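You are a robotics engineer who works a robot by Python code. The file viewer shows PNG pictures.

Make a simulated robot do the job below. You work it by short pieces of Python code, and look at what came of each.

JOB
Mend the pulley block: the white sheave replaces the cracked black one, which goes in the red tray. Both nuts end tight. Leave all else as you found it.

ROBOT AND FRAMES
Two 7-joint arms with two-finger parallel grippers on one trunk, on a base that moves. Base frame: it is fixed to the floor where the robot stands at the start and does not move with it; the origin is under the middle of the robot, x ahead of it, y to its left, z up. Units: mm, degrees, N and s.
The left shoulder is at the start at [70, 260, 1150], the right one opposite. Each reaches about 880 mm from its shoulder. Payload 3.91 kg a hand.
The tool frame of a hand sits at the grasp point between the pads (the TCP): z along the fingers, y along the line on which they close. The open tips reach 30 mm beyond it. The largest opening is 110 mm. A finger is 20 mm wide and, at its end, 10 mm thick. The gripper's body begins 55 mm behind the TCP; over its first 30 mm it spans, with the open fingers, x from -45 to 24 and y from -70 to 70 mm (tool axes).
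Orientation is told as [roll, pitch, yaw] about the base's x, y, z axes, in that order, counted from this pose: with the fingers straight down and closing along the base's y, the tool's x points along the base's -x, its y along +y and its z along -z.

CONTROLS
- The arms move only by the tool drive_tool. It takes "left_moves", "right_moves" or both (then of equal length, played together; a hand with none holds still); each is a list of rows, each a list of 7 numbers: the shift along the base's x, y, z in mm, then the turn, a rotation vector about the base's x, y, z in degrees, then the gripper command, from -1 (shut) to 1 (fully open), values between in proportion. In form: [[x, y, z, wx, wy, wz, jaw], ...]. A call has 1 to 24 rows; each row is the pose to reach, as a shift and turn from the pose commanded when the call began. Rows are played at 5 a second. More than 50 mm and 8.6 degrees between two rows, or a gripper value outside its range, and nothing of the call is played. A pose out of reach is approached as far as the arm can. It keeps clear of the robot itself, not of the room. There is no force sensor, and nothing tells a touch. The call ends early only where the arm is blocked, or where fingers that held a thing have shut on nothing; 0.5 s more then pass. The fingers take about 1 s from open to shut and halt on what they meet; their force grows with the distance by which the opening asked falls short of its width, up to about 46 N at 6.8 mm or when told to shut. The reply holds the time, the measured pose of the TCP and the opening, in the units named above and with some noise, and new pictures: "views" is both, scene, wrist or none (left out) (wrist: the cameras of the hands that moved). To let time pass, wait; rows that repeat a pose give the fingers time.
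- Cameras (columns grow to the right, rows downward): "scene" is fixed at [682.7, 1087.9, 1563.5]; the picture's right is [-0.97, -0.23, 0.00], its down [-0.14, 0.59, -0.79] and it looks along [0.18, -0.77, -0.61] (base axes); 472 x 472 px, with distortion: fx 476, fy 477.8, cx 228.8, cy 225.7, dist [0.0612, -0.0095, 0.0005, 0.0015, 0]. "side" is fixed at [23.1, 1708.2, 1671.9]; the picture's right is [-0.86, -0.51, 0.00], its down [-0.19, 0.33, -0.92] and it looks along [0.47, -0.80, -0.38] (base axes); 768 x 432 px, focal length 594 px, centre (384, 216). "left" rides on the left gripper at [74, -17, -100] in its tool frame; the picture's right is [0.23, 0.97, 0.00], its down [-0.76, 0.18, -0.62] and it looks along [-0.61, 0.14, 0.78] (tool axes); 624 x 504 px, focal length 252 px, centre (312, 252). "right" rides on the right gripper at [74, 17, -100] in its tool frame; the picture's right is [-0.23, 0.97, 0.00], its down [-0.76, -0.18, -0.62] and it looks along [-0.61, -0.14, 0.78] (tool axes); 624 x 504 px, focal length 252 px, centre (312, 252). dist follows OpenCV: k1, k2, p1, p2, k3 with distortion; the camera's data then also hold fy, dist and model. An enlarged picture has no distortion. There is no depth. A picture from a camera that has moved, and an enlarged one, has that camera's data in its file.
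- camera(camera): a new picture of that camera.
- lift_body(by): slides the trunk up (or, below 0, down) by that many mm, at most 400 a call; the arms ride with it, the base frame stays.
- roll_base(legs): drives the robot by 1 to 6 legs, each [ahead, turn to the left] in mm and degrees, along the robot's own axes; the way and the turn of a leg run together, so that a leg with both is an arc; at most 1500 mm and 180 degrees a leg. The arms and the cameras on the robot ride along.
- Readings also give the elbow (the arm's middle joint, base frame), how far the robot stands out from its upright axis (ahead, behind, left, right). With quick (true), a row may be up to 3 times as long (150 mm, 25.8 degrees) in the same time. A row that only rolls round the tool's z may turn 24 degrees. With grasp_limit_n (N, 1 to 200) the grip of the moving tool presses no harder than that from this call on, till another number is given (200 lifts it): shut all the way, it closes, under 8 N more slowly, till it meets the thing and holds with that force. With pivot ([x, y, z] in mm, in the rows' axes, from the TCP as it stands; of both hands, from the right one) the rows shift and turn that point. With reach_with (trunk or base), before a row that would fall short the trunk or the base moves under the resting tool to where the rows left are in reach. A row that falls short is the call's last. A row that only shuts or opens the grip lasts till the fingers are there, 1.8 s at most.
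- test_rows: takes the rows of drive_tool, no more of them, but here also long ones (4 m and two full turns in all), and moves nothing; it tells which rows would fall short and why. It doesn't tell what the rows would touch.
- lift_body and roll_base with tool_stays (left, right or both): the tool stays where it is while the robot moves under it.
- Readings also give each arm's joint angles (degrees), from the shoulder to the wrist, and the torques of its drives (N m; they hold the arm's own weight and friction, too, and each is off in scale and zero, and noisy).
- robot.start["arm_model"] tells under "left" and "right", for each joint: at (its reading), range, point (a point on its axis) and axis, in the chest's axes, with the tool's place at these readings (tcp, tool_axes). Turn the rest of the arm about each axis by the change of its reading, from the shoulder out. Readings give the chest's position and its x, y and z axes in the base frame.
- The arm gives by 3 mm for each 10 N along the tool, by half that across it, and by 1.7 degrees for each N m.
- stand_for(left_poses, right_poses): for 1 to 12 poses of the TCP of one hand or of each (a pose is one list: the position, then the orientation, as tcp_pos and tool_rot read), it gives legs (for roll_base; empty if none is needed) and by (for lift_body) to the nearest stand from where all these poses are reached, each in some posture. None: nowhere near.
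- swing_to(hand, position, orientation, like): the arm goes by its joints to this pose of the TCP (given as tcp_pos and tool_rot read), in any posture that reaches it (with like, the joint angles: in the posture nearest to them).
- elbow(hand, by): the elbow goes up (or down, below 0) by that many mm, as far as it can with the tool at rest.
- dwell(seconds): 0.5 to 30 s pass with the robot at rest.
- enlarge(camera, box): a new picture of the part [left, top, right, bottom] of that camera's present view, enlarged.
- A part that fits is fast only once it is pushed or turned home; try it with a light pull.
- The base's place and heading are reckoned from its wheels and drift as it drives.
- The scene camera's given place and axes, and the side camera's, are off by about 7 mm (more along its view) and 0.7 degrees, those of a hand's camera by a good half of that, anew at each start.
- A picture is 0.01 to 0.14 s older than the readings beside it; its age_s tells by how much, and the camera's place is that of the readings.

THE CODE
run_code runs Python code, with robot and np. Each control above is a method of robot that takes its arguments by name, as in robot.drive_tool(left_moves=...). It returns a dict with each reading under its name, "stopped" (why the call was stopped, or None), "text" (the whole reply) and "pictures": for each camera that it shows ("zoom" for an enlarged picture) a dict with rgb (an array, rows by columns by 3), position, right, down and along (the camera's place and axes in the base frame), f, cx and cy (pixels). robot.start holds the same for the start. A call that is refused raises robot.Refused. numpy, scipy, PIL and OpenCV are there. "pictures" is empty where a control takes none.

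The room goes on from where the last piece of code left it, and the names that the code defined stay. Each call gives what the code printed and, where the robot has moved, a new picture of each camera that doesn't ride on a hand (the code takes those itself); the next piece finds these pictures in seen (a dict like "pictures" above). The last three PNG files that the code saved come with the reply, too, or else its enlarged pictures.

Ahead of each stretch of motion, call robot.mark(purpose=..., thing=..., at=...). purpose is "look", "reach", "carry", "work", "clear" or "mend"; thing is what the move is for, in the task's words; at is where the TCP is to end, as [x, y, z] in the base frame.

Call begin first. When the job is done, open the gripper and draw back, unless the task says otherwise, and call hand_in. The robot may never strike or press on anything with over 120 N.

Request:
begin()

```text
The code runs in /workdir/runs/start0.
t: 0.0
left_tcp_pos: [511.0, 361.4, 1069.3]
left_tool_rot: [-0.1, -0.2, 0.0]
left_grip_width: 110.0
left_joint angles: [131.1, 41.9, -121.1, 99.6, -83.6, 28.7, 141.0]
left_joint torques: [16.2, -6.65, 7.35, -2.52, 0.02, 0.09, -0.06]
left_elbow: [305.5, 493.7, 1335.8]
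right_tcp_pos: [377.6, -84.0, 1200.3]
right_tool_rot: [0.2, -0.1, 0.0]
right_grip_width: 109.8
right_joint angles: [142.4, 14.7, -94.4, 110.5, -78.7, 50.5, -171.0]
right_joint torques: [14.16, 1.71, 3.48, -5.49, 0.24, 0.04, 0.05]
right_elbow: [300.2, -327.5, 1443.0]
trunk travel left (down, up): [-660.0, 280.0]
robot x, y, heading: [1.6, -0.1, 0.2]
stands out: [565.0, 284.0, 575.0, 384.0]
chest position: [-0.0, -0.4, 1150.1]
chest axes: [[1.0, 0.0, -0.0002], [0.0, 1.0, -0.0001], [0.0002, 0.0001, 1.0]]
at 0 s; pictures: scene, side
```

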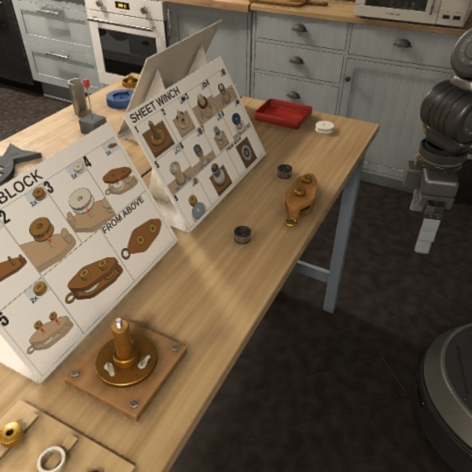

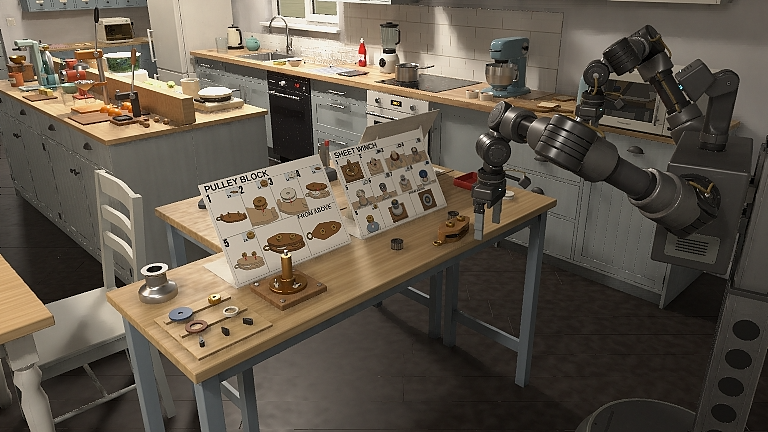

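```python
from PIL import Image
print(robot.start.keys())
print(robot.start["arm_model"])
def save(p,name):
    Image.fromarray(np.asarray(p['rgb']).astype('uint8')).save(name)
r=robot.enlarge(camera="side",box=[190,145,360,295]); save(r['pictures']['zoom'],'a.png')
print({k:v for k,v in r['pictures']['zoom'].items() if k!='rgb'}, r['pictures']['zoom']['rgb'].shape)
r=robot.enlarge(camera="scene",box=[0,120,190,390]); save(r['pictures']['zoom'],'b.png')
r=robot.enlarge(camera="scene",box=[220,140,340,260]); save(r['pictures']['zoom'],'c.png')
print(r['text'])
```

```text
dict_keys(['stopped', 'text', 't', 'left_tcp_pos', 'left_tool_rot', 'left_grip_width', 'left_joint angles', 'left_joint torques', 'left_elbow', 'right_tcp_pos', 'right_tool_rot', 'right_grip_width', 'right_joint angles', 'right_joint torques', 'right_elbow', 'trunk travel left (down, up)', 'robot x, y, heading', 'stands out', 'chest position', 'chest axes', 'pictures', 'arm_model'])
{'left': {'at': [131.07, 41.91, -121.12, 99.59, -83.65, 28.66, 141.03], 'range': [[-66.0, 170.0], [-23.0, 147.0], [-147.0, 147.0], [2.0, 144.0], [-84.0, 84.0], [-115.0, 115.0], [-172.0, 172.0]], 'point': [[69.8, 187.7, 0.1], [69.8, 260.0, 0.1], [133.5, 335.8, 55.6], [306.0, 493.0, 184.7], [481.8, 338.5, 177.5], [510.8, 361.8, 109.5], [510.9, 361.7, 54.5]], 'axis': [[0.0, -1.0, -0.0001], [-0.657, -0.0001, 0.7539], [-0.561, -0.6679, -0.4891], [0.3022, 0.3848, -0.8721], [-0.6816, -0.5524, -0.4799], [-0.6289, 0.7775, -0.0018], [-0.0014, 0.0011, 1.0]], 'slides': [False, False, False, False, False, False, False], 'tcp': [511.1, 361.6, -80.5], 'tool_axes': [[-1.0, 0.0, -0.0014], [0.0, 1.0, -0.0011], [0.0014, -0.0011, -1.0]]}, 'right': {'at': [142.44, 14.75, -94.41, 110.5, -78.66, 50.47, -170.97], 'range': [[-66.0, 170.0], [-23.0, 147.0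], [-147.0, 147.0], [2.0, 144.0], [-84.0, 84.0], [-115.0, 115.0], [-172.0, 172.0]], 'point': [[69.8, -187.9, 0.1], [69.8, -260.3, 0.1], [136.7, -289.2, 87.1], [299.5, -326.7, 295.0], [318.0, -93.4, 290.2], [377.1, -83.9, 240.9], [377.1, -83.8, 185.9]], 'axis': [[0.0, -1.0, -0.0001], [0.7928, 0.0001, -0.6095], [0.5894, -0.2546, 0.7667], [-0.7786, 0.0742, 0.6232], [0.6276, 0.0991, 0.7722], [-0.1574, 0.9875, 0.0012], [0.0012, 0.0014, -1.0]], 'slides': [False, False, False, False, False, False, False], 'tcp': [377.3, -83.6, 50.9], 'tool_axes': [[-1.0, -0.0004, -0.0012], [-0.0004, 1.0, 0.0014], [0.0012, 0.0014, -1.0]]}}
{'position': array([  23.1, 1708.2, 1671.9]), 'right': array([-0.8606, -0.5093,  0.    ]), 'down': array([-0.1948,  0.3291, -0.924 ]), 'along': array([ 0.4706, -0.7952, -0.3824]), 'f': 1709.2, 'cx': 697.9, 'cy': 204.5, 'age_s': 0.014} (432, 768, 3)
3.95 times; it has an f, cx and cy of its own
at 0 s; pictures: a.png, b.png, c.png
```

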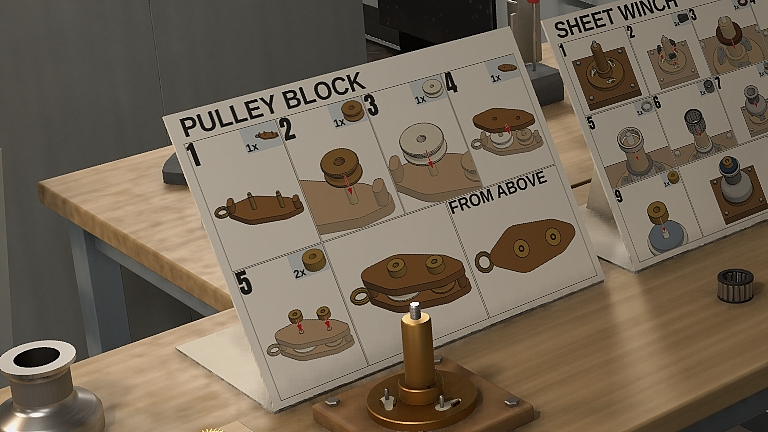

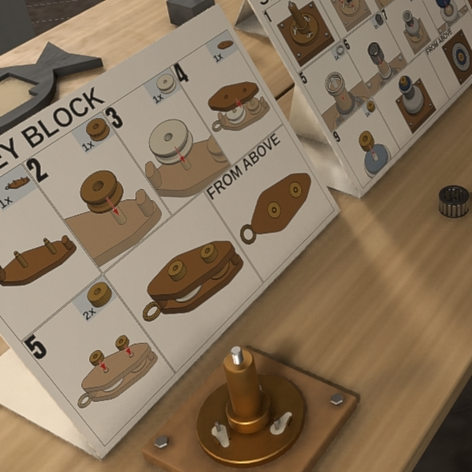

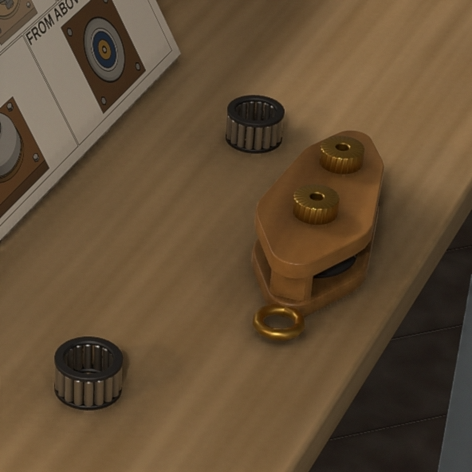

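```python
Z={}
def zoom(cam,box,name):
    r=robot.enlarge(camera=cam,box=box); p=r['pictures']['zoom']; Z[name]=p; save(p,name+'.png'); return p
zoom("side",[195,165,323,237],'a')
zoom("side",[225,205,353,277],'b')
zoom("side",[410,170,538,252],'c');
```

```text
at 0 s; pictures: a.png, b.png, c.png
```

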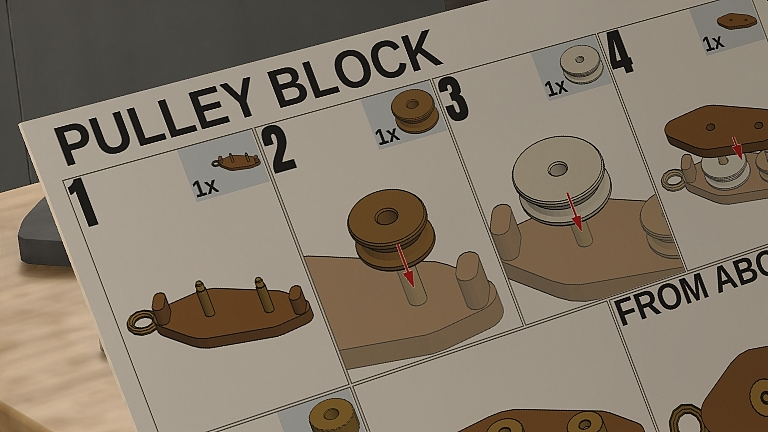

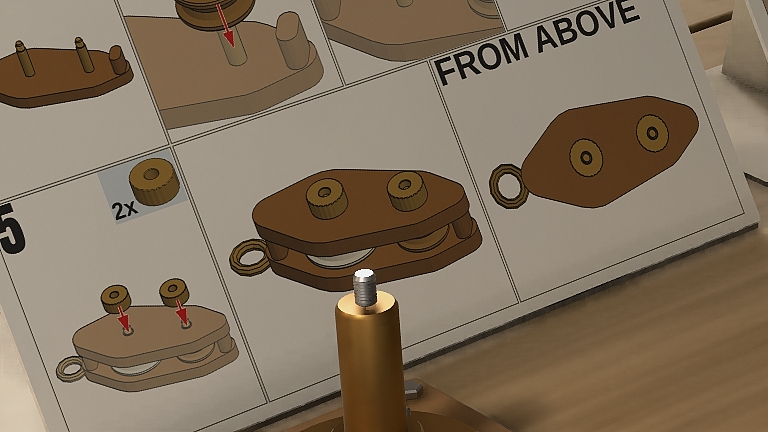

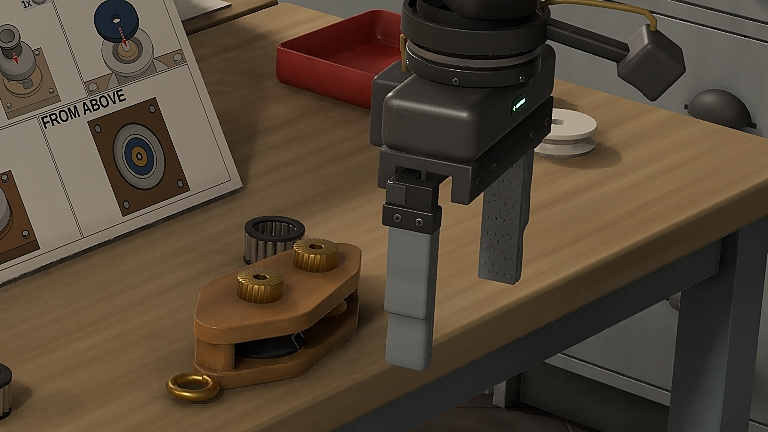

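```python
def cam(c,name=None):
    r=robot.camera(camera=c); p=r['pictures'][c]; name=name or c; Z[name]=p; save(p,name+'.png'); return p
cam('left','l0'); cam('right','r0')
zoom("scene",[250,75,345,170],'d');
```

```text
at 0 s; pictures: l0.png, r0.png, d.png
```

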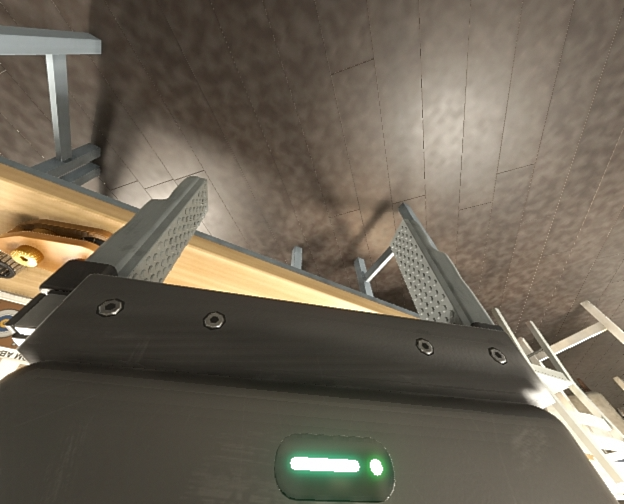

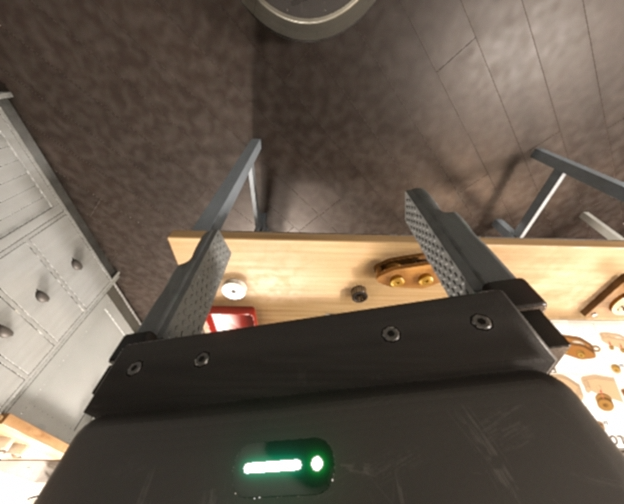

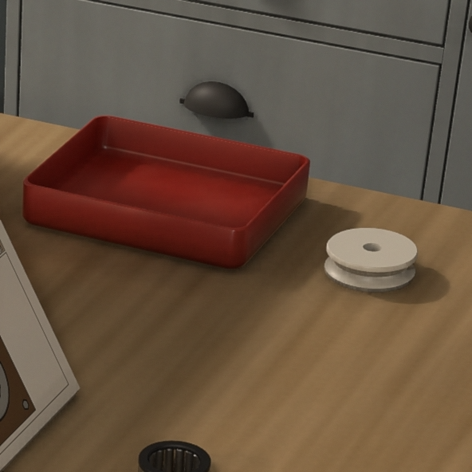

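```python
zoom("scene",[262,160,340,238],'s1')
zoom("side",[400,190,528,262],'s2')
zoom("right",[340,230,460,327],'s3')
for k in ['s1','s2','s3','r0','l0']:
    print(k,{a:v for a,v in Z[k].items() if a!='rgb'})
```

```text
s1 {'position': array([ 682.7, 1087.9, 1563.5]), 'right': array([-0.9743, -0.2251,  0.    ]), 'down': array([-0.1372,  0.5937, -0.7929]), 'along': array([ 0.1785, -0.7726, -0.6093]), 'f': 2896.2, 'cx': -201.8, 'cy': 397.4, 'age_s': 0.028}
s2 {'position': array([  23.1, 1708.2, 1671.9]), 'right': array([-0.8606, -0.5093,  0.    ]), 'down': array([-0.1948,  0.3291, -0.924 ]), 'along': array([ 0.4706, -0.7952, -0.3824]), 'f': 3560.7, 'cx': -96.0, 'cy': 156.0, 'age_s': 0.014}
s3 {'position': array([ 303.3,  -65.6, 1301.4]), 'right': array([0.2277, 0.9737, 0.0017]), 'down': array([ 0.7623, -0.1794,  0.6219]), 'along': array([ 0.6059, -0.1403, -0.7831]), 'f': 1309.9, 'cx': -145.2, 'cy': 114.3, 'age_s': 0.043}
r0 {'position': array([ 303.3,  -65.6, 1301.4]), 'right': array([0.2277, 0.9737, 0.0017]), 'down': array([ 0.7623, -0.1794,  0.6219]), 'along': array([ 0.6059, -0.1403, -0.7831]), 'f': 252.1, 'cx': 312.0, 'cy': 252.0, 'age_s': 0.043}
l0 {'position': array([ 437.6,  345.2, 1169.6]), 'right': array([-2.274e-01,  9.738e-01, -8.000e-04]), 'down': array([0.7608, 0.1781, 0.624 ]), 'along': array([ 0.6079,  0.1413, -0.7814]), 'f': 252.1, 'cx': 312.0, 'cy': 252.0, 'age_s': 0.035}
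at 0 s; pictures: s1.png, s2.png, s3.png
```

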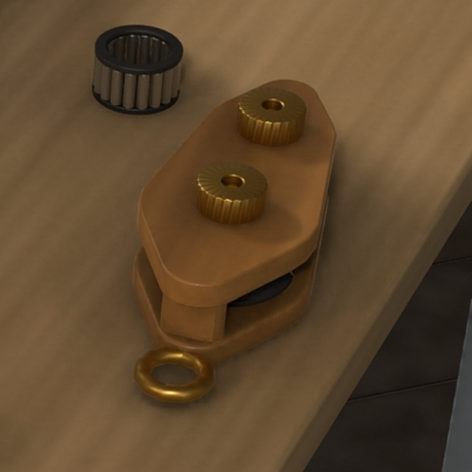

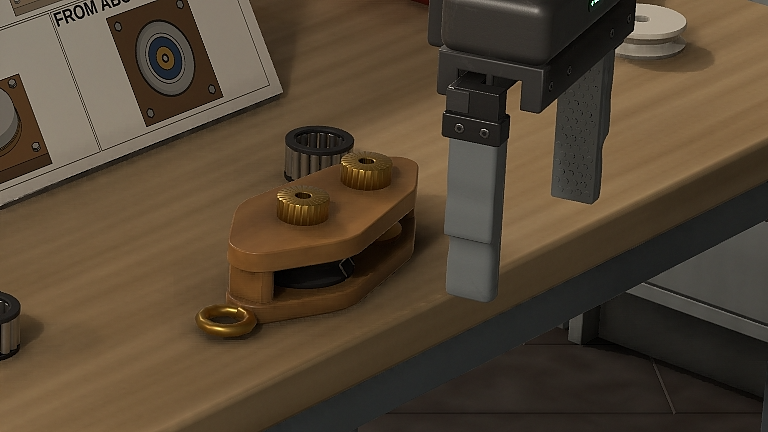

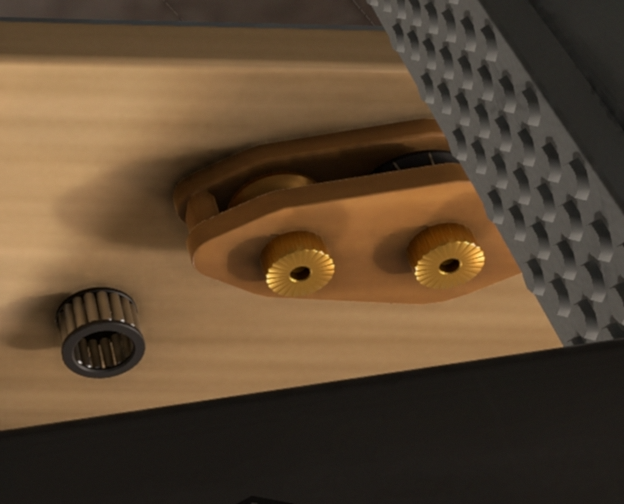

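```python
def ray(p,u,v):
    d=p['along']+p['right']*(u-p['cx'])/p['f']+p['down']*(v-p['cy'])/p['f']
    return np.array(p['position'],float), d/np.linalg.norm(d)
def tri(obs):
    A=np.zeros((3,3));b=np.zeros(3);R=[]
    for k,u,v in obs:
        o,d=ray(Z[k] if isinstance(k,str) else k,u,v);M=np.eye(3)-np.outer(d,d);A+=M;b+=M@o;R.append((o,M))
    x=np.linalg.solve(A,b)
    return x.round(1),[round(float(np.linalg.norm(M@(x-o))),1) for o,M in R]
def onz(k,u,v,z):
    o,d=ray(Z[k] if isinstance(k,str) else k,u,v); return (o+d*(z-o[2])/d[2])
def proj(k,X):
    p=Z[k] if isinstance(k,str) else k
    d=np.array(X,float)-p['position']; z=d@p['along']
    return np.stack([p['cx']+p['f']*(d@p['right'])/z, p['cy']+p['f']*(d@p['down'])/z],-1)
print('nutA',tri([('s1',232.5,180.5),('s2',303,195),('s3',449.5,265)]))
print('nutB',tri([('s1',272,104),('s2',366.5,160),('s3',300,273)]))
print('bear',tri([('s1',139,49),('s2',319.5,139),('s3',103,348)]))
zoom("left",[0,210,110,299],'s4')
zoom("right",[185,250,295,339],'s5')
zoom("side",[440,160,568,232],'s6');
```

```text
nutA (array([733.4,  86.4, 918.9]), [2.3, 2.9, 0.9])
nutB (array([723.2,  26. , 919.9]), [2.0, 2.7, 1.0])
bear (array([788.1, -58.1, 888.9]), [1.7, 3.1, 1.8])
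at 0 s; pictures: s4.png, s5.png, s6.png
```

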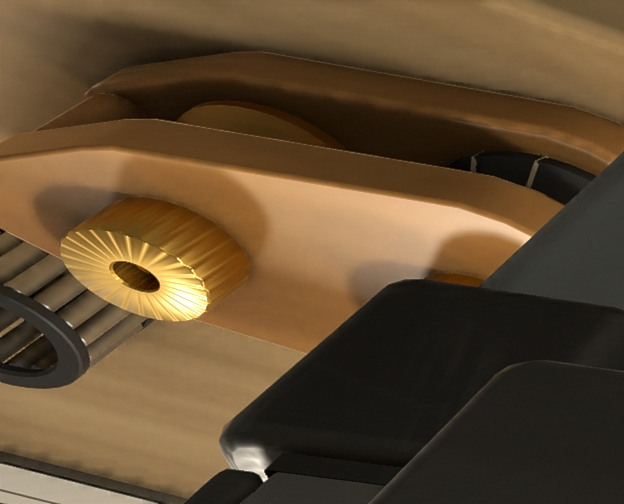

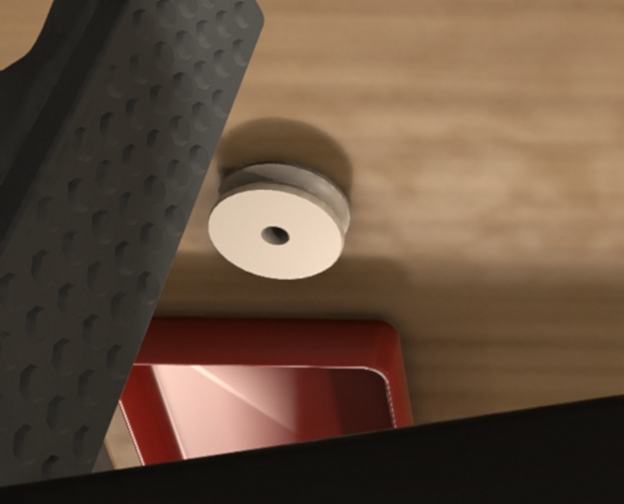

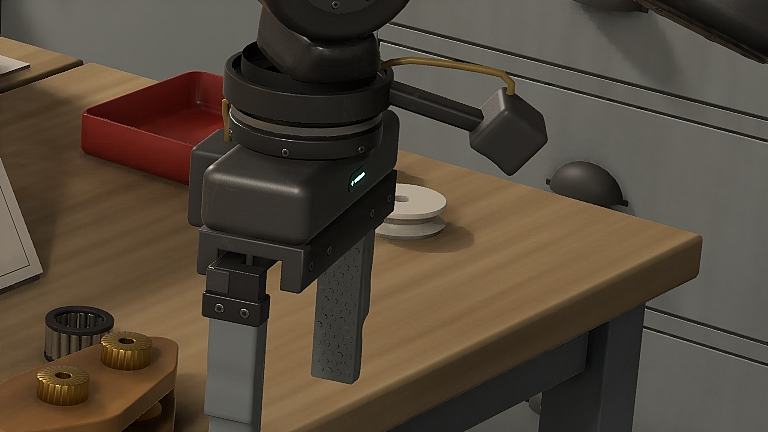

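```python
print('nutB',tri([('s1',272,104),('s2',366.5,160),('s3',300,273),('s4',135,276)]))
print('nutB hands',tri([('s3',300,273),('s4',135,276)]))
print('white',tri([('d',371.5,247),('s6',401,200),('s5',275,235.5)]))
print('ring',tri([('s1',174,373),('s2',226,319)]))
Z['sc0']=robot.start['pictures']['scene'];Z['sd0']=robot.start['pictures']['side']
print('table corner',tri([('s6',701,237),('r0',168,238),('sc0',379,123)]))
print('tray near left corner top',tri([('d',240,232),('s5',388,372)]))
for z in (860,865,870):
    print(z,'edge',onz('s3',0,60,z).round(),onz('s3',400,72,z).round(),onz('s1',472,175,z).round(),onz('s1',270,472,z).round())
    print('  sheet corner',onz('s2',283,95,z).round(),onz('d',79,391,z).round(), onz('s2',0,210,z).round())
    print('  tray bottom',onz('d',240,267,z).round(),onz('d',25,222,z).round(),onz('s5',395,322,z).round(),onz('s6',84,152,z).round())
for z in (895,):
    print('tray top',[onz('d',*q,z).round() for q in [(240,232),(24,183),(100,116),(311,158)]])
# nut diam
print(np.linalg.norm(onz('s1',197,182,919)-onz('s1',268,182,919)),np.linalg.norm(onz('s3',265,275,919)-onz('s3',335,271,919)))
print('white d',np.linalg.norm(onz('d',326,249,885)-onz('d',417,249,885)))
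print('plate', [onz('s1',*q,906).round() for q in [(140,200),(160,262),(180,281),(215,286),(300,250),(322,225),(336,135),(315,90),(290,79),(270,81),(215,110)]])
```

```text
nutB (array([724.2,  27.6, 920.3]), [2.0, 3.0, 2.6, 3.8])
nutB hands (array([728.6,  26.8, 916.5]), [2.1, 2.1])
white (array([ 699.9, -351.3,  887.7]), [1.0, 1.3, 1.4])
ring (array([742.7, 162.8, 875.2]), [2.3, 2.3])
table corner (array([ 527.6, -421.8,  878. ]), [3.5, 0.9, 4.2])
tray near left corner top (array([ 783.9, -331.1,  898.1]), [0.4, 0.4])
860 edge [631. -79. 860.] [675.  83. 860.] [634. -29. 860.] [701. 201. 860.]
  sheet corner [ 870. -186.  860.] [ 860. -172.  860.] [933.  62. 860.]
  tray bottom [ 784. -360.  860.] [ 935. -396.  860.] [ 794. -339.  860.] [ 943. -408.  860.]
865 edge [627. -79. 865.] [671.  82. 865.] [635. -21. 865.] [701. 207. 865.]
  sheet corner [ 865. -174.  865.] [ 859. -163.  865.] [928.  72. 865.]
  tray bottom [ 783. -350.  865.] [ 933. -385.  865.] [ 788. -335.  865.] [ 937. -395.  865.]
870 edge [623. -79. 870.] [667.  80. 870.] [635. -13. 870.] [701. 214. 870.]
  sheet corner [ 859. -162.  870.] [ 857. -154.  870.] [922.  82. 870.]
  tray bottom [ 783. -340.  870.] [ 931. -375.  870.] [ 783. -332.  870.] [ 932. -382.  870.]
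tray top [array([ 785., -338.,  895.]), array([ 934., -381.,  895.]), array([ 902., -503.,  895.]), array([ 751., -465.,  895.])]
28.708791860375342 28.517838771739555
white d 58.64406514334504
plate [array([769.,  94., 906.]), array([755., 136., 906.]), array([746., 147., 906.]), array([732., 148., 906.]), array([702., 115., 906.]), array([695.,  95., 906.]), array([695.,  26., 906.]), array([707.,  -9., 906.]), array([718., -15., 906.]), array([726., -12., 906.]), array([747.,  17., 906.])]
at 0 s; pictures: none, as the robot has not moved
```

```python
from scipy.spatial.transform import Rotation as Rot
from scipy.optimize import least_squares
AM=robot.start['arm_model']
def fk(h,q,full=False):
    m=AM[h];R=np.eye(3);t=np.zeros(3);pts=[]
    for i in range(7):
        a=np.array(m['axis'][i]);a/=np.linalg.norm(a);p=np.array(m['point'][i])
        pts.append(R@p+t)
        Ri=Rot.from_rotvec(a*np.radians(q[i]-m['at'][i])).as_matrix()
        t=t+R@(p-Ri@p);R=R@Ri
    P=R@np.array(m['tcp'])+t;T=R@np.array(m['tool_axes']).T
    return (P,T,pts) if full else (P,T)
R0=np.diag([-1.,1,-1])
def ikaxis(h,P,q0=None,zdir=(0,0,-1)):
    m=AM[h];rg=np.array(m['range']);mid=rg.mean(1);half=(rg[:,1]-rg[:,0])/2
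    q0=np.array(m['at'] if q0 is None else q0,float)
    def f(q):
        p,T=fk(h,np.r_[q,0])
        return np.r_[(p-P),300*(T[:,2]-np.array(zdir)),1.0*((q-mid[:6])/half[:6])**4]
    s=least_squares(f,np.clip(q0[:6],rg[:6,0]+1,rg[:6,1]-1),bounds=(rg[:6,0],rg[:6,1]))
    p,T,pts=fk(h,np.r_[s.x,0],True)
    yaw0=np.degrees(np.arctan2(-T[1,0],-T[0,0]))
    return s.x.round(),round(np.linalg.norm(p-P),1),round(yaw0),pts[3].round()
T_={'nutB':(724,27,938),'nutA':(733,86,938),'nutAup':(733,86,1020),'shv':(733,86,905),'tray':(843,-422,915),'trayup':(843,-422,990),'white':(700,-351,900)}
for dx in (150,230,280):
  for dz in (0,120,240):
    print('dx',dx,'dz',dz)
    for k in ('nutA','nutAup','tray','white'):
        print('   R',k,*ikaxis('right',np.array(T_[k])-[dx,0,1150+dz]))
    print('   L nutA',*ikaxis('left',np.array(T_['nutA'])-[dx,0,1150+dz]))
print(robot.stand_for(right_poses=[list(v)+[0,0,0] for v in T_.values()],left_poses=[[730,60,925,0,0,-100],[730,60,1000,0,0,-100]])['text'])
```

```text
dx 150 dz 0
   R nutA [ 109.  -23. -127.   50.  -63.   41.] 2.4 168 [396. -90.  92.]
   R nutAup [ 121.  -23. -135.   56.  -52.   54.] 4.5 176 [371. -92. 159.]
   R tray [  99.   15. -147.   26.  -68.   52.] 2.4 108 [ 439. -344.   31.]
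   R white [ 111.   39. -124.   95.  -68.   14.] 0.0 143 [ 365. -481.   92.]
   L nutA [ 112.    4. -121.   80.  -64.   26.] 0.0 -166 [428. 263. 125.]
dx 150 dz 120
   R nutA [  92.  -23. -123.   42.  -66.   26.] 5.9 161 [408. -89.  -4.]
   R nutAup [ 103.  -23. -125.   48.  -66.   36.] 2.5 165 [403. -89.  61.]
   R tray [  86.   15. -147.   21.  -54.   50.] 3.5 116 [ 437. -339.  -53.]
   R white [  92.   40. -116.   87.  -65.    3.] 0.0 137 [ 380. -480.   -5.]
   L nutA [  96.    4. -119.   74.  -64.   13.] 0.0 -161 [449. 261.  24.]
dx 150 dz 240
   R nutA [  78.  -23. -128.   35.  -57.   19.] 19.6 158 [398. -90. -87.]
   R nutAup [  88.  -23. -124.   40.  -64.   23.] 9.0 159 [407. -89. -31.]
   R tray [  73.   14. -147.   15.  -39.   46.] 21.0 125 [ 418. -334. -133.]
   R white [  72.   36. -105.   70.  -61.   -5.] 0.0 125 [ 377. -457. -107.]
   L nutA [  79.    2. -113.   57.  -64.    3.] 0.0 -148 [439. 243. -86.]
dx 230 dz 0
   R nutA [ 112.  -16. -115.   76.  -64.   28.] 0.0 -177 [ 405. -129.  121.]
   R nutAup [ 123.  -16. -116.   75.  -63.   39.] 0.0 -176 [ 376. -129.  182.]
   R tray [ 109.   36. -128.   69.  -70.   24.] 0.0 122 [ 380. -462.   86.]
   R white [ 114.   48. -124.  115.  -69.    8.] 0.0 154 [ 328. -522.   95.]
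   L nutA [ 115.    9. -118.  102.  -62.   19.] 0.0 178 [420. 294. 144.]
dx 230 dz 120
   R nutA [  95.  -17. -115.   69.  -67.   13.] 0.0 177 [ 424. -124.   15.]
   R nutAup [ 107.  -16. -115.   75.  -65.   23.] 0.0 -178 [ 414. -128.   89.]
   R tray [  91.   36. -118.   61.  -66.   14.] 0.0 118 [ 392. -460.   -6.]
   R white [  92.   48. -117.  107.  -65.   -6.] 0.0 147 [ 345. -522.   -4.]
   L nutA [  98.    9. -118.   97.  -63.    5.] 0.0 -177 [446. 290.  38.]
dx 230 dz 240
   R nutA [  75.  -19. -111.   49.  -69.   -1.] 0.0 160 [ 403. -108. -101.]
   R nutAup [  89.  -17. -115.   64.  -68.    9.] 0.0 174 [ 422. -121.  -21.]
   R tray [  73.   29. -107.   39.  -62.    9.] 0.0 105 [ 399. -417. -108.]
   R white [  70.   45. -105.   91.  -61.  -15.] 0.0 134 [ 339. -506. -107.]
   L nutA [  80.    8. -115.   83.  -63.   -6.] 0.0 -165 [441. 284. -77.]
dx 280 dz 0
   R nutA [ 114.  -14. -112.   88.  -63.   24.] 0.0 -166 [ 404. -139.  133.]
   R nutAup [ 125.  -14. -111.   88.  -61.   35.] 0.0 -166 [ 373. -144.  197.]
   R tray [ 113.   44. -127.   86.  -70.   18.] 0.0 130 [ 346. -503.   94.]
   R white [ 116.   52. -125.  126.  -70.    5.] 0.0 161 [ 306. -542.   95.]
   L nutA [ 116.   10. -116.  114.  -61.   15.] 0.0 169 [415. 301. 153.]
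dx 280 dz 120
   R nutA [  96.  -15. -113.   82.  -66.    9.] 0.0 -172 [ 426. -132.   23.]
   R nutAup [ 108.  -15. -112.   87.  -64.   19.] 0.0 -167 [ 415. -137.  100.]
   R tray [  93.   44. -117.   79.  -66.    7.] 0.0 126 [ 361. -504.    2.]
   R white [  92.   52. -117.  118.  -66.  -11.] 0.0 153 [ 325. -541.   -6.]
   L nutA [  99.    9. -118.  108.  -62.    0.] 0.0 173 [446. 294.  43.]
dx 280 dz 240
   R nutA [  76.  -16. -112.   65.  -68.   -5.] 0.0 173 [ 412. -126.  -97.]
   R nutAup [  90.  -16. -114.   78.  -67.    4.] 0.0 -175 [ 426. -130.  -14.]
   R tray [  74.   40. -105.   63.  -61.    0.] 0.0 115 [ 365. -479.  -96.]
   R white [  68.   49. -105.  102.  -61.  -20.] 0.0 139 [ 315. -528. -110.]
   L nutA [  80.    9. -116.   94.  -63.  -12.] 0.0 -175 [440. 293. -77.]
legs: [[300.0, 0.0]]
by: 0.0
at 0 s; pictures: scene, side
```

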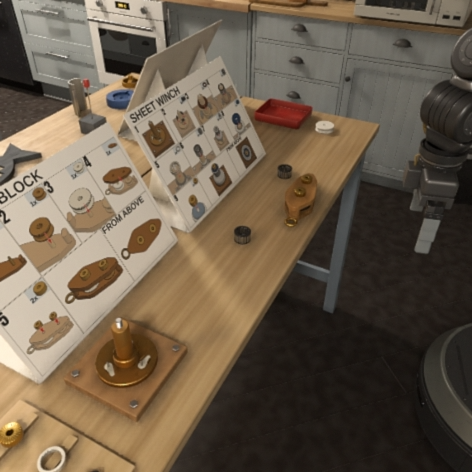

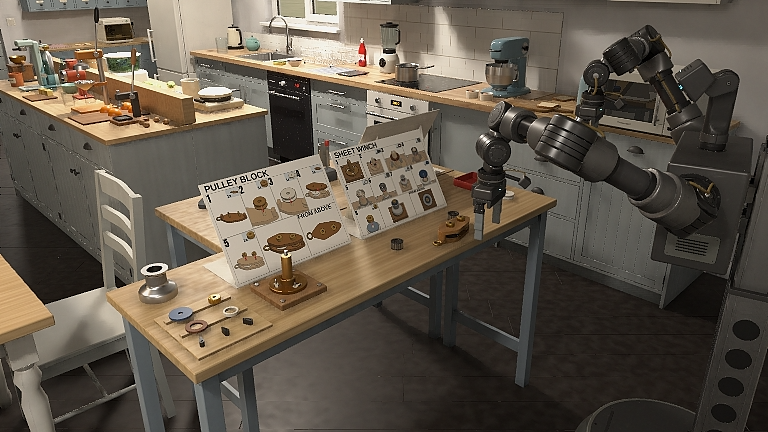

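```python
robot.mark(purpose="reach",thing="nut of the pulley block",at=[725,27,938])
r=robot.roll_base(legs=[[265,0]]); print(r['text']); S=r
cam('right','r1');cam('left','l1');
```

```text
t: 2.0
left_tcp_pos: [773.3, 359.1, 1071.0]
left_tool_rot: [-0.2, -0.3, -0.4]
left_grip_width: 110.0
left_joint angles: [131.1, 41.9, -121.1, 99.6, -83.7, 28.7, 141.0]
left_joint torques: [16.38, -5.72, 6.86, -2.3, 0.13, -0.07, -0.04]
left_elbow: [569.8, 494.5, 1337.4]
right_tcp_pos: [636.3, -85.8, 1200.7]
right_tool_rot: [0.1, -0.2, -0.3]
right_grip_width: 109.8
right_joint angles: [142.5, 14.7, -94.4, 110.5, -78.7, 50.5, -171.0]
right_joint torques: [13.3, 1.38, 3.25, -5.05, 0.32, -0.1, -0.02]
right_elbow: [558.4, -328.4, 1445.1]
trunk travel left (down, up): [-660.0, 280.0]
robot x, y, heading: [262.4, -1.1, -0.7]
stands out: [563.0, 284.0, 575.0, 384.0]
chest position: [259.6, 1.1, 1151.0]
chest axes: [[1.0, -0.0061, 0.0017], [0.0061, 1.0, -0.0001], [-0.0017, 0.0001, 1.0]]
at 2 s; pictures: scene, side, r1.png, l1.png
```

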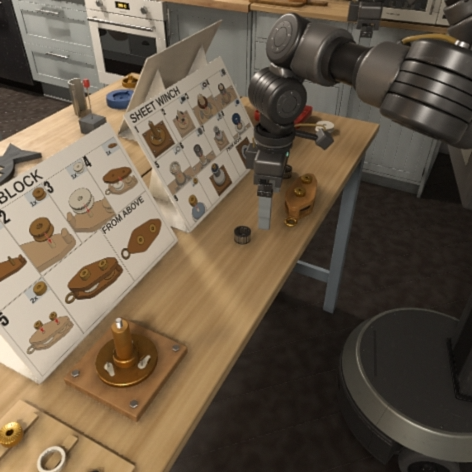

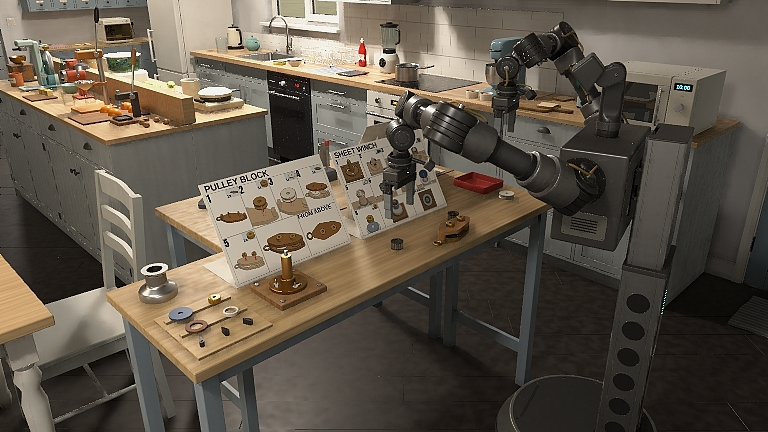

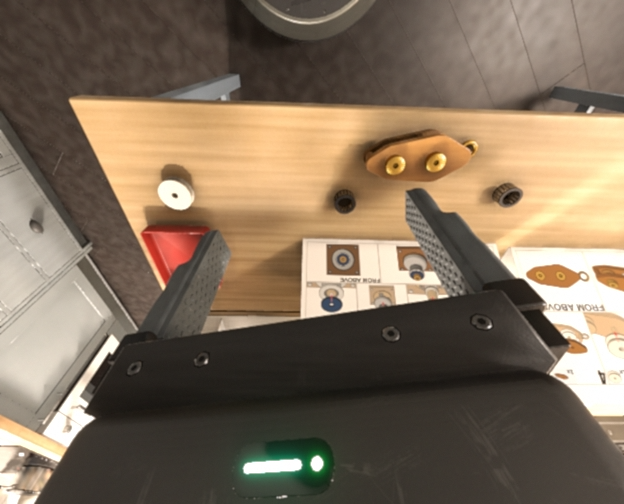

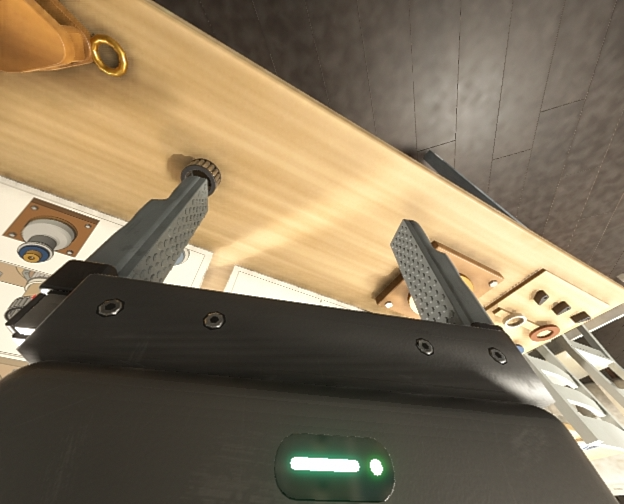

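```python
zoom("right",[360,110,484,210],'t1')
zoom("right",[125,165,245,262],'t2')
zoom("left",[0,0,140,113],'t3')
r=robot.camera(camera='right');print(r.keys());print(r['text'])
```

```text
dict_keys(['stopped', 'text', 'taken', 'pictures'])
taken
at 2 s; pictures: t1.png, t2.png, t3.png
```

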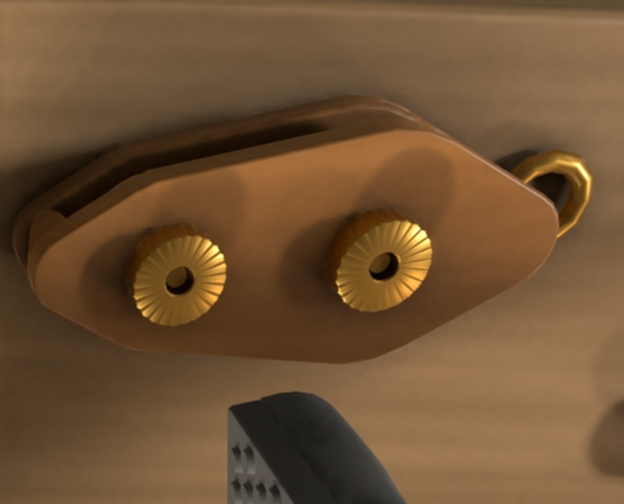

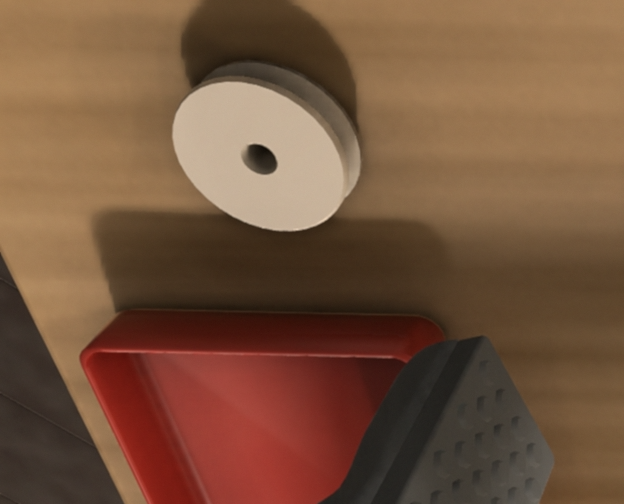

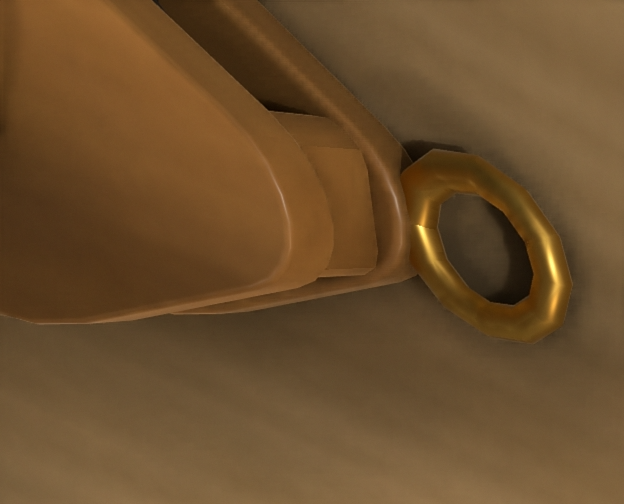

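```python
print('A',tri([('s3',449.5,265),('t1',384,266)]),onz('t1',384,266,918).round(1))
print('B',tri([('s3',300,273),('t1',179.5,280.5)]),onz('t1',179.5,280.5,918).round(1))
print('W',tri([('s5',275,235.5),('t2',259.5,159)]),onz('t2',259.5,159,886).round(1))
print('ring',onz('t3',486,247,874).round(1),tri([('t3',486,247),('t1',548,197)]))
def rpy2R(e): return Rot.from_euler('xyz',e,degrees=True)
CMD={h:dict(p=np.array(S[h+'_tcp_pos'],float),tilt=np.array(S[h+'_tool_rot'][:2],float),yaw=float(S[h+'_tool_rot'][2]),w=110.) for h in ('left','right')}
def jaw(w): return float(np.clip(w/55-1,-1,1))
def Rz(a): return Rot.from_rotvec([0,0,np.radians(a)])
def Rt(t): return Rot.from_rotvec(np.radians([t[0],t[1],0]))
def rows_of(h,states):
    c=CMD[h];out=[]
    Rc=Rt(c['tilt'])*Rz(c['yaw'])
    for s in states:
        d=(Rt(s['tilt'])*Rz(s['yaw'])*Rc.inv()).as_rotvec()
        d=np.degrees(d);n=np.linalg.norm(d);dy=s['yaw']-c['yaw']
        if abs(dy)>170 and n>1e-6 and np.sign(d[2])!=np.sign(dy): d=d*(1-360/n)
        out.append([*map(float,np.round(s['p']-c['p'],3)),*map(float,np.round(d,4)),jaw(s['w'])])
    return out
def path(h,pts,yaw=None,w=None,tilt=None,step=35,rstep=8.0,n=None,start=None,yawspan=(0,1),wspan=(0,1),rad=25):
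    c=start or CMD[h]
    yaw=c['yaw'] if yaw is None else yaw; w=c['w'] if w is None else w; tilt=c['tilt'] if tilt is None else np.array(tilt,float)
    P=[c['p']]+[np.array(p,float) for p in pts]
    Q=[P[0]]
    for i in range(1,len(P)-1):
        a,b=P[i-1]-P[i],P[i+1]-P[i];la,lb=np.linalg.norm(a),np.linalg.norm(b)
        A=P[i]+a/la*min(rad,la/2);B=P[i]+b/lb*min(rad,lb/2)
        for t in np.linspace(0,1,12): Q.append((1-t)**2*A+2*t*(1-t)*P[i]+t*t*B)
    Q.append(P[-1]);Q=np.array(Q)
    s=np.r_[0,np.cumsum(np.linalg.norm(np.diff(Q,axis=0),axis=1))];L=s[-1]
    def prof(n):
        v=np.ones(n)
        if n>=3: v[0]=v[-1]=0.45
        if n>=7: v[0]=v[-1]=0.35;v[1]=v[-2]=0.75
        return np.cumsum(v)/v.sum()
    need=max(L/step,abs(yaw-c['yaw'])/rstep/(yawspan[1]-yawspan[0]),1e-6)
    if n is None:
        n=1
        while np.diff(np.r_[0,prof(n)]).max()*need>1: n+=1
    out=[]
    for u in prof(n):
        p=np.array([np.interp(u*L,s,Q[:,k]) for k in range(3)]) if L>0 else P[0].copy()
        uy=np.clip((u-yawspan[0])/(yawspan[1]-yawspan[0]),0,1);uw=np.clip((u-wspan[0])/(wspan[1]-wspan[0]),0,1)
        out.append(dict(p=p,yaw=c['yaw']+uy*(yaw-c['yaw']),tilt=c['tilt']+u*(tilt-c['tilt']),w=c['w']+uw*(w-c['w'])))
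    return out
LOG=[]
def show(r,hs):
    for h in hs:
        print(h,'pos',r[h+'_tcp_pos'],'rot',r[h+'_tool_rot'],'w',r[h+'_grip_width'],'cmd',CMD[h]['p'].round(1),round(CMD[h]['yaw'],1),'\n   q',r[h+'_joint angles'],'tau',r[h+'_joint torques'])
    print('  t',r['t'],'chest',r['chest position'],'stopped',r['stopped'])
def play(right=None,left=None,test=False,quiet=False,**kw):
    global S
    d={k:v for k,v in (('right',right),('left',left)) if v}
    n=max(len(v) for v in d.values())
    for k in d: d[k]=d[k]+[d[k][-1]]*(n-len(d[k]))
    args={k+'_moves':rows_of(k,v) for k,v in d.items()}
    if test:
        print(n,'rows:',robot.test_rows(**args)['text']);return
    r=robot.drive_tool(**args,**kw);S=r;LOG.append(r)
    if r['stopped']:
        print(r['text']);raise RuntimeError('stopped: '+str(r['stopped']))
    for k,v in d.items(): CMD[k]={a:(b.copy() if hasattr(b,'copy') else b) for a,b in v[-1].items()}
    if not quiet: show(r,d)
    return r
P1=path('right',[[715,15,1030]],yaw=-170,w=70,tilt=[0,0])
play(right=P1,test=True)
```

```text
A (array([737.4,  88.3, 914.5]), [0.8, 0.8]) [736.   87.7 918. ]
B (array([727.4,  27.6, 914.9]), [0.8, 0.8]) [726.2  27.7 918. ]
W (array([ 705.9, -355. ,  879.1]), [0.9, 0.9]) [ 703.4 -349.2  886. ]
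ring [744.  159.3 874. ] (array([745.3, 157.2, 871.1]), [0.8, 0.8])
24 rows: every row is in reach
at 2 s; pictures: scene, side
```

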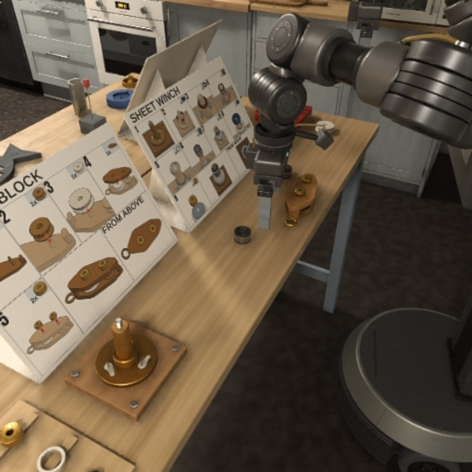

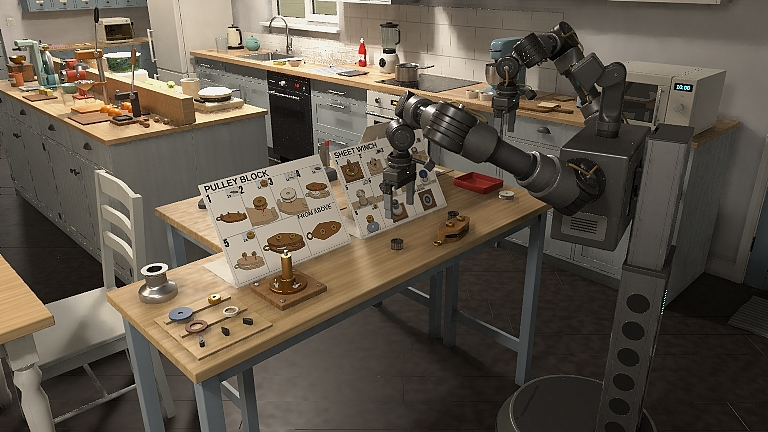

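```python
robot.mark(purpose="reach",thing="first nut",at=[726,28,937])
P1=path('right',[[720,20,1025]],yaw=-170,w=70,tilt=[0,0])
play(right=P1)
ST={}
def zat(c,X,half_mm,name,minpx=None):
    p=robot.camera(camera=c)['pictures'][c]
    H,W=p['rgb'].shape[:2]
    u,v=proj(p,X);dep=(np.array(X)-p['position'])@p['along']
    hh=max(half_mm*p['f']/dep,H/12);hw=hh*W/H
    hw=min(hw,W/2);hh=min(hh,H/2)
    u=np.clip(u,hw,W-hw);v=np.clip(v,hh,H-hh)
    ST[name]=S
    return zoom(c,[int(round(x)) for x in (u-hw,v-hh,u+hw,v+hh)],name)
cam('right','r2')
zat('right',[731,58,917],48,'u1');
```

```text
right pos [721.6, 20.3, 1025.1] rot [0.1, 0.4, -170.0] w 69.1 cmd [ 720.   20. 1025.] -170.0 
   q [121.1, -2.9, -104.9, 96.5, -69.9, 28.6, 0.2] tau [18.51, 4.57, 5.01, -3.55, 0.29, -0.02, -0.01]
  t 7.5 chest [262.1, 0.8, 1151.2] stopped None
at 8 s; pictures: scene, side, r2.png, u1.png
```

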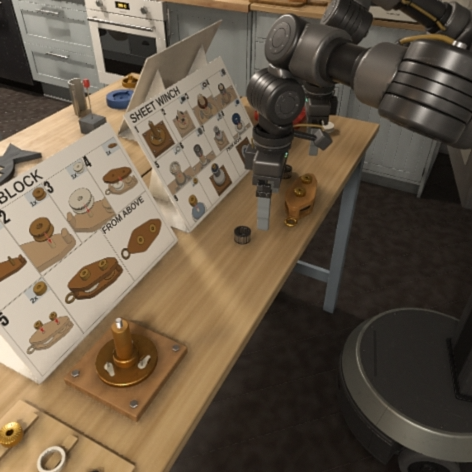

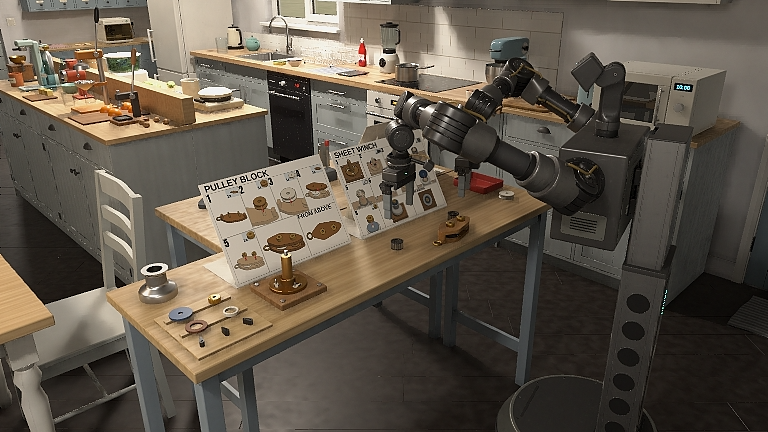

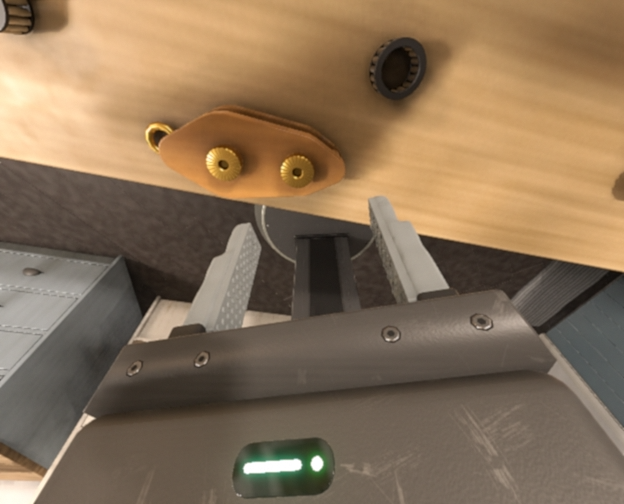

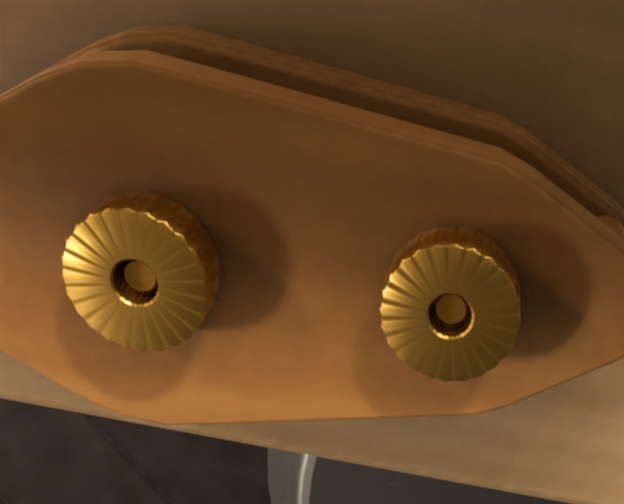

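```python
zoom('right',[220,170,420,300],'u2');ST['u2']=S
zat('right',[789,-58,888],30,'u3')
zat('right',[740,125,890],45,'u4')
print(onz('u1',135,282,917),onz('u1',451,315,917))
for k in ['r2','u1','u2','u3','u4']: print(Z[k]['position'],Z[k]['along'],Z[k]['right'],Z[k]['f'],Z[k]['cx'],Z[k]['cy'])
```

```text
[727.3702004   93.43460477 917.        ] [717.38997724  32.84940375 917.        ]
[ 795.3   16.6 1125.9] [-0.6161  0.0333 -0.7869] [-0.0561 -0.9985  0.0018] 252.1 312.0 252.0
[ 795.3   16.6 1125.9] [-0.6161  0.0333 -0.7869] [-0.0561 -0.9985  0.0018] 1076.7 512.7 653.5
[ 795.3   16.6 1125.9] [-0.6161  0.0333 -0.7869] [-0.0561 -0.9985  0.0018] 786.5 287.0 305.0
[ 795.3   16.6 1125.9] [-0.6161  0.0333 -0.7869] [-0.0561 -0.9985  0.0018] 1512.6 -282.0 1416.0
[ 795.3   16.6 1125.9] [-0.6161  0.0333 -0.7869] [-0.0561 -0.9985  0.0018] 1245.6 900.0 795.5
at 8 s; pictures: u2.png, u3.png, u4.png
```

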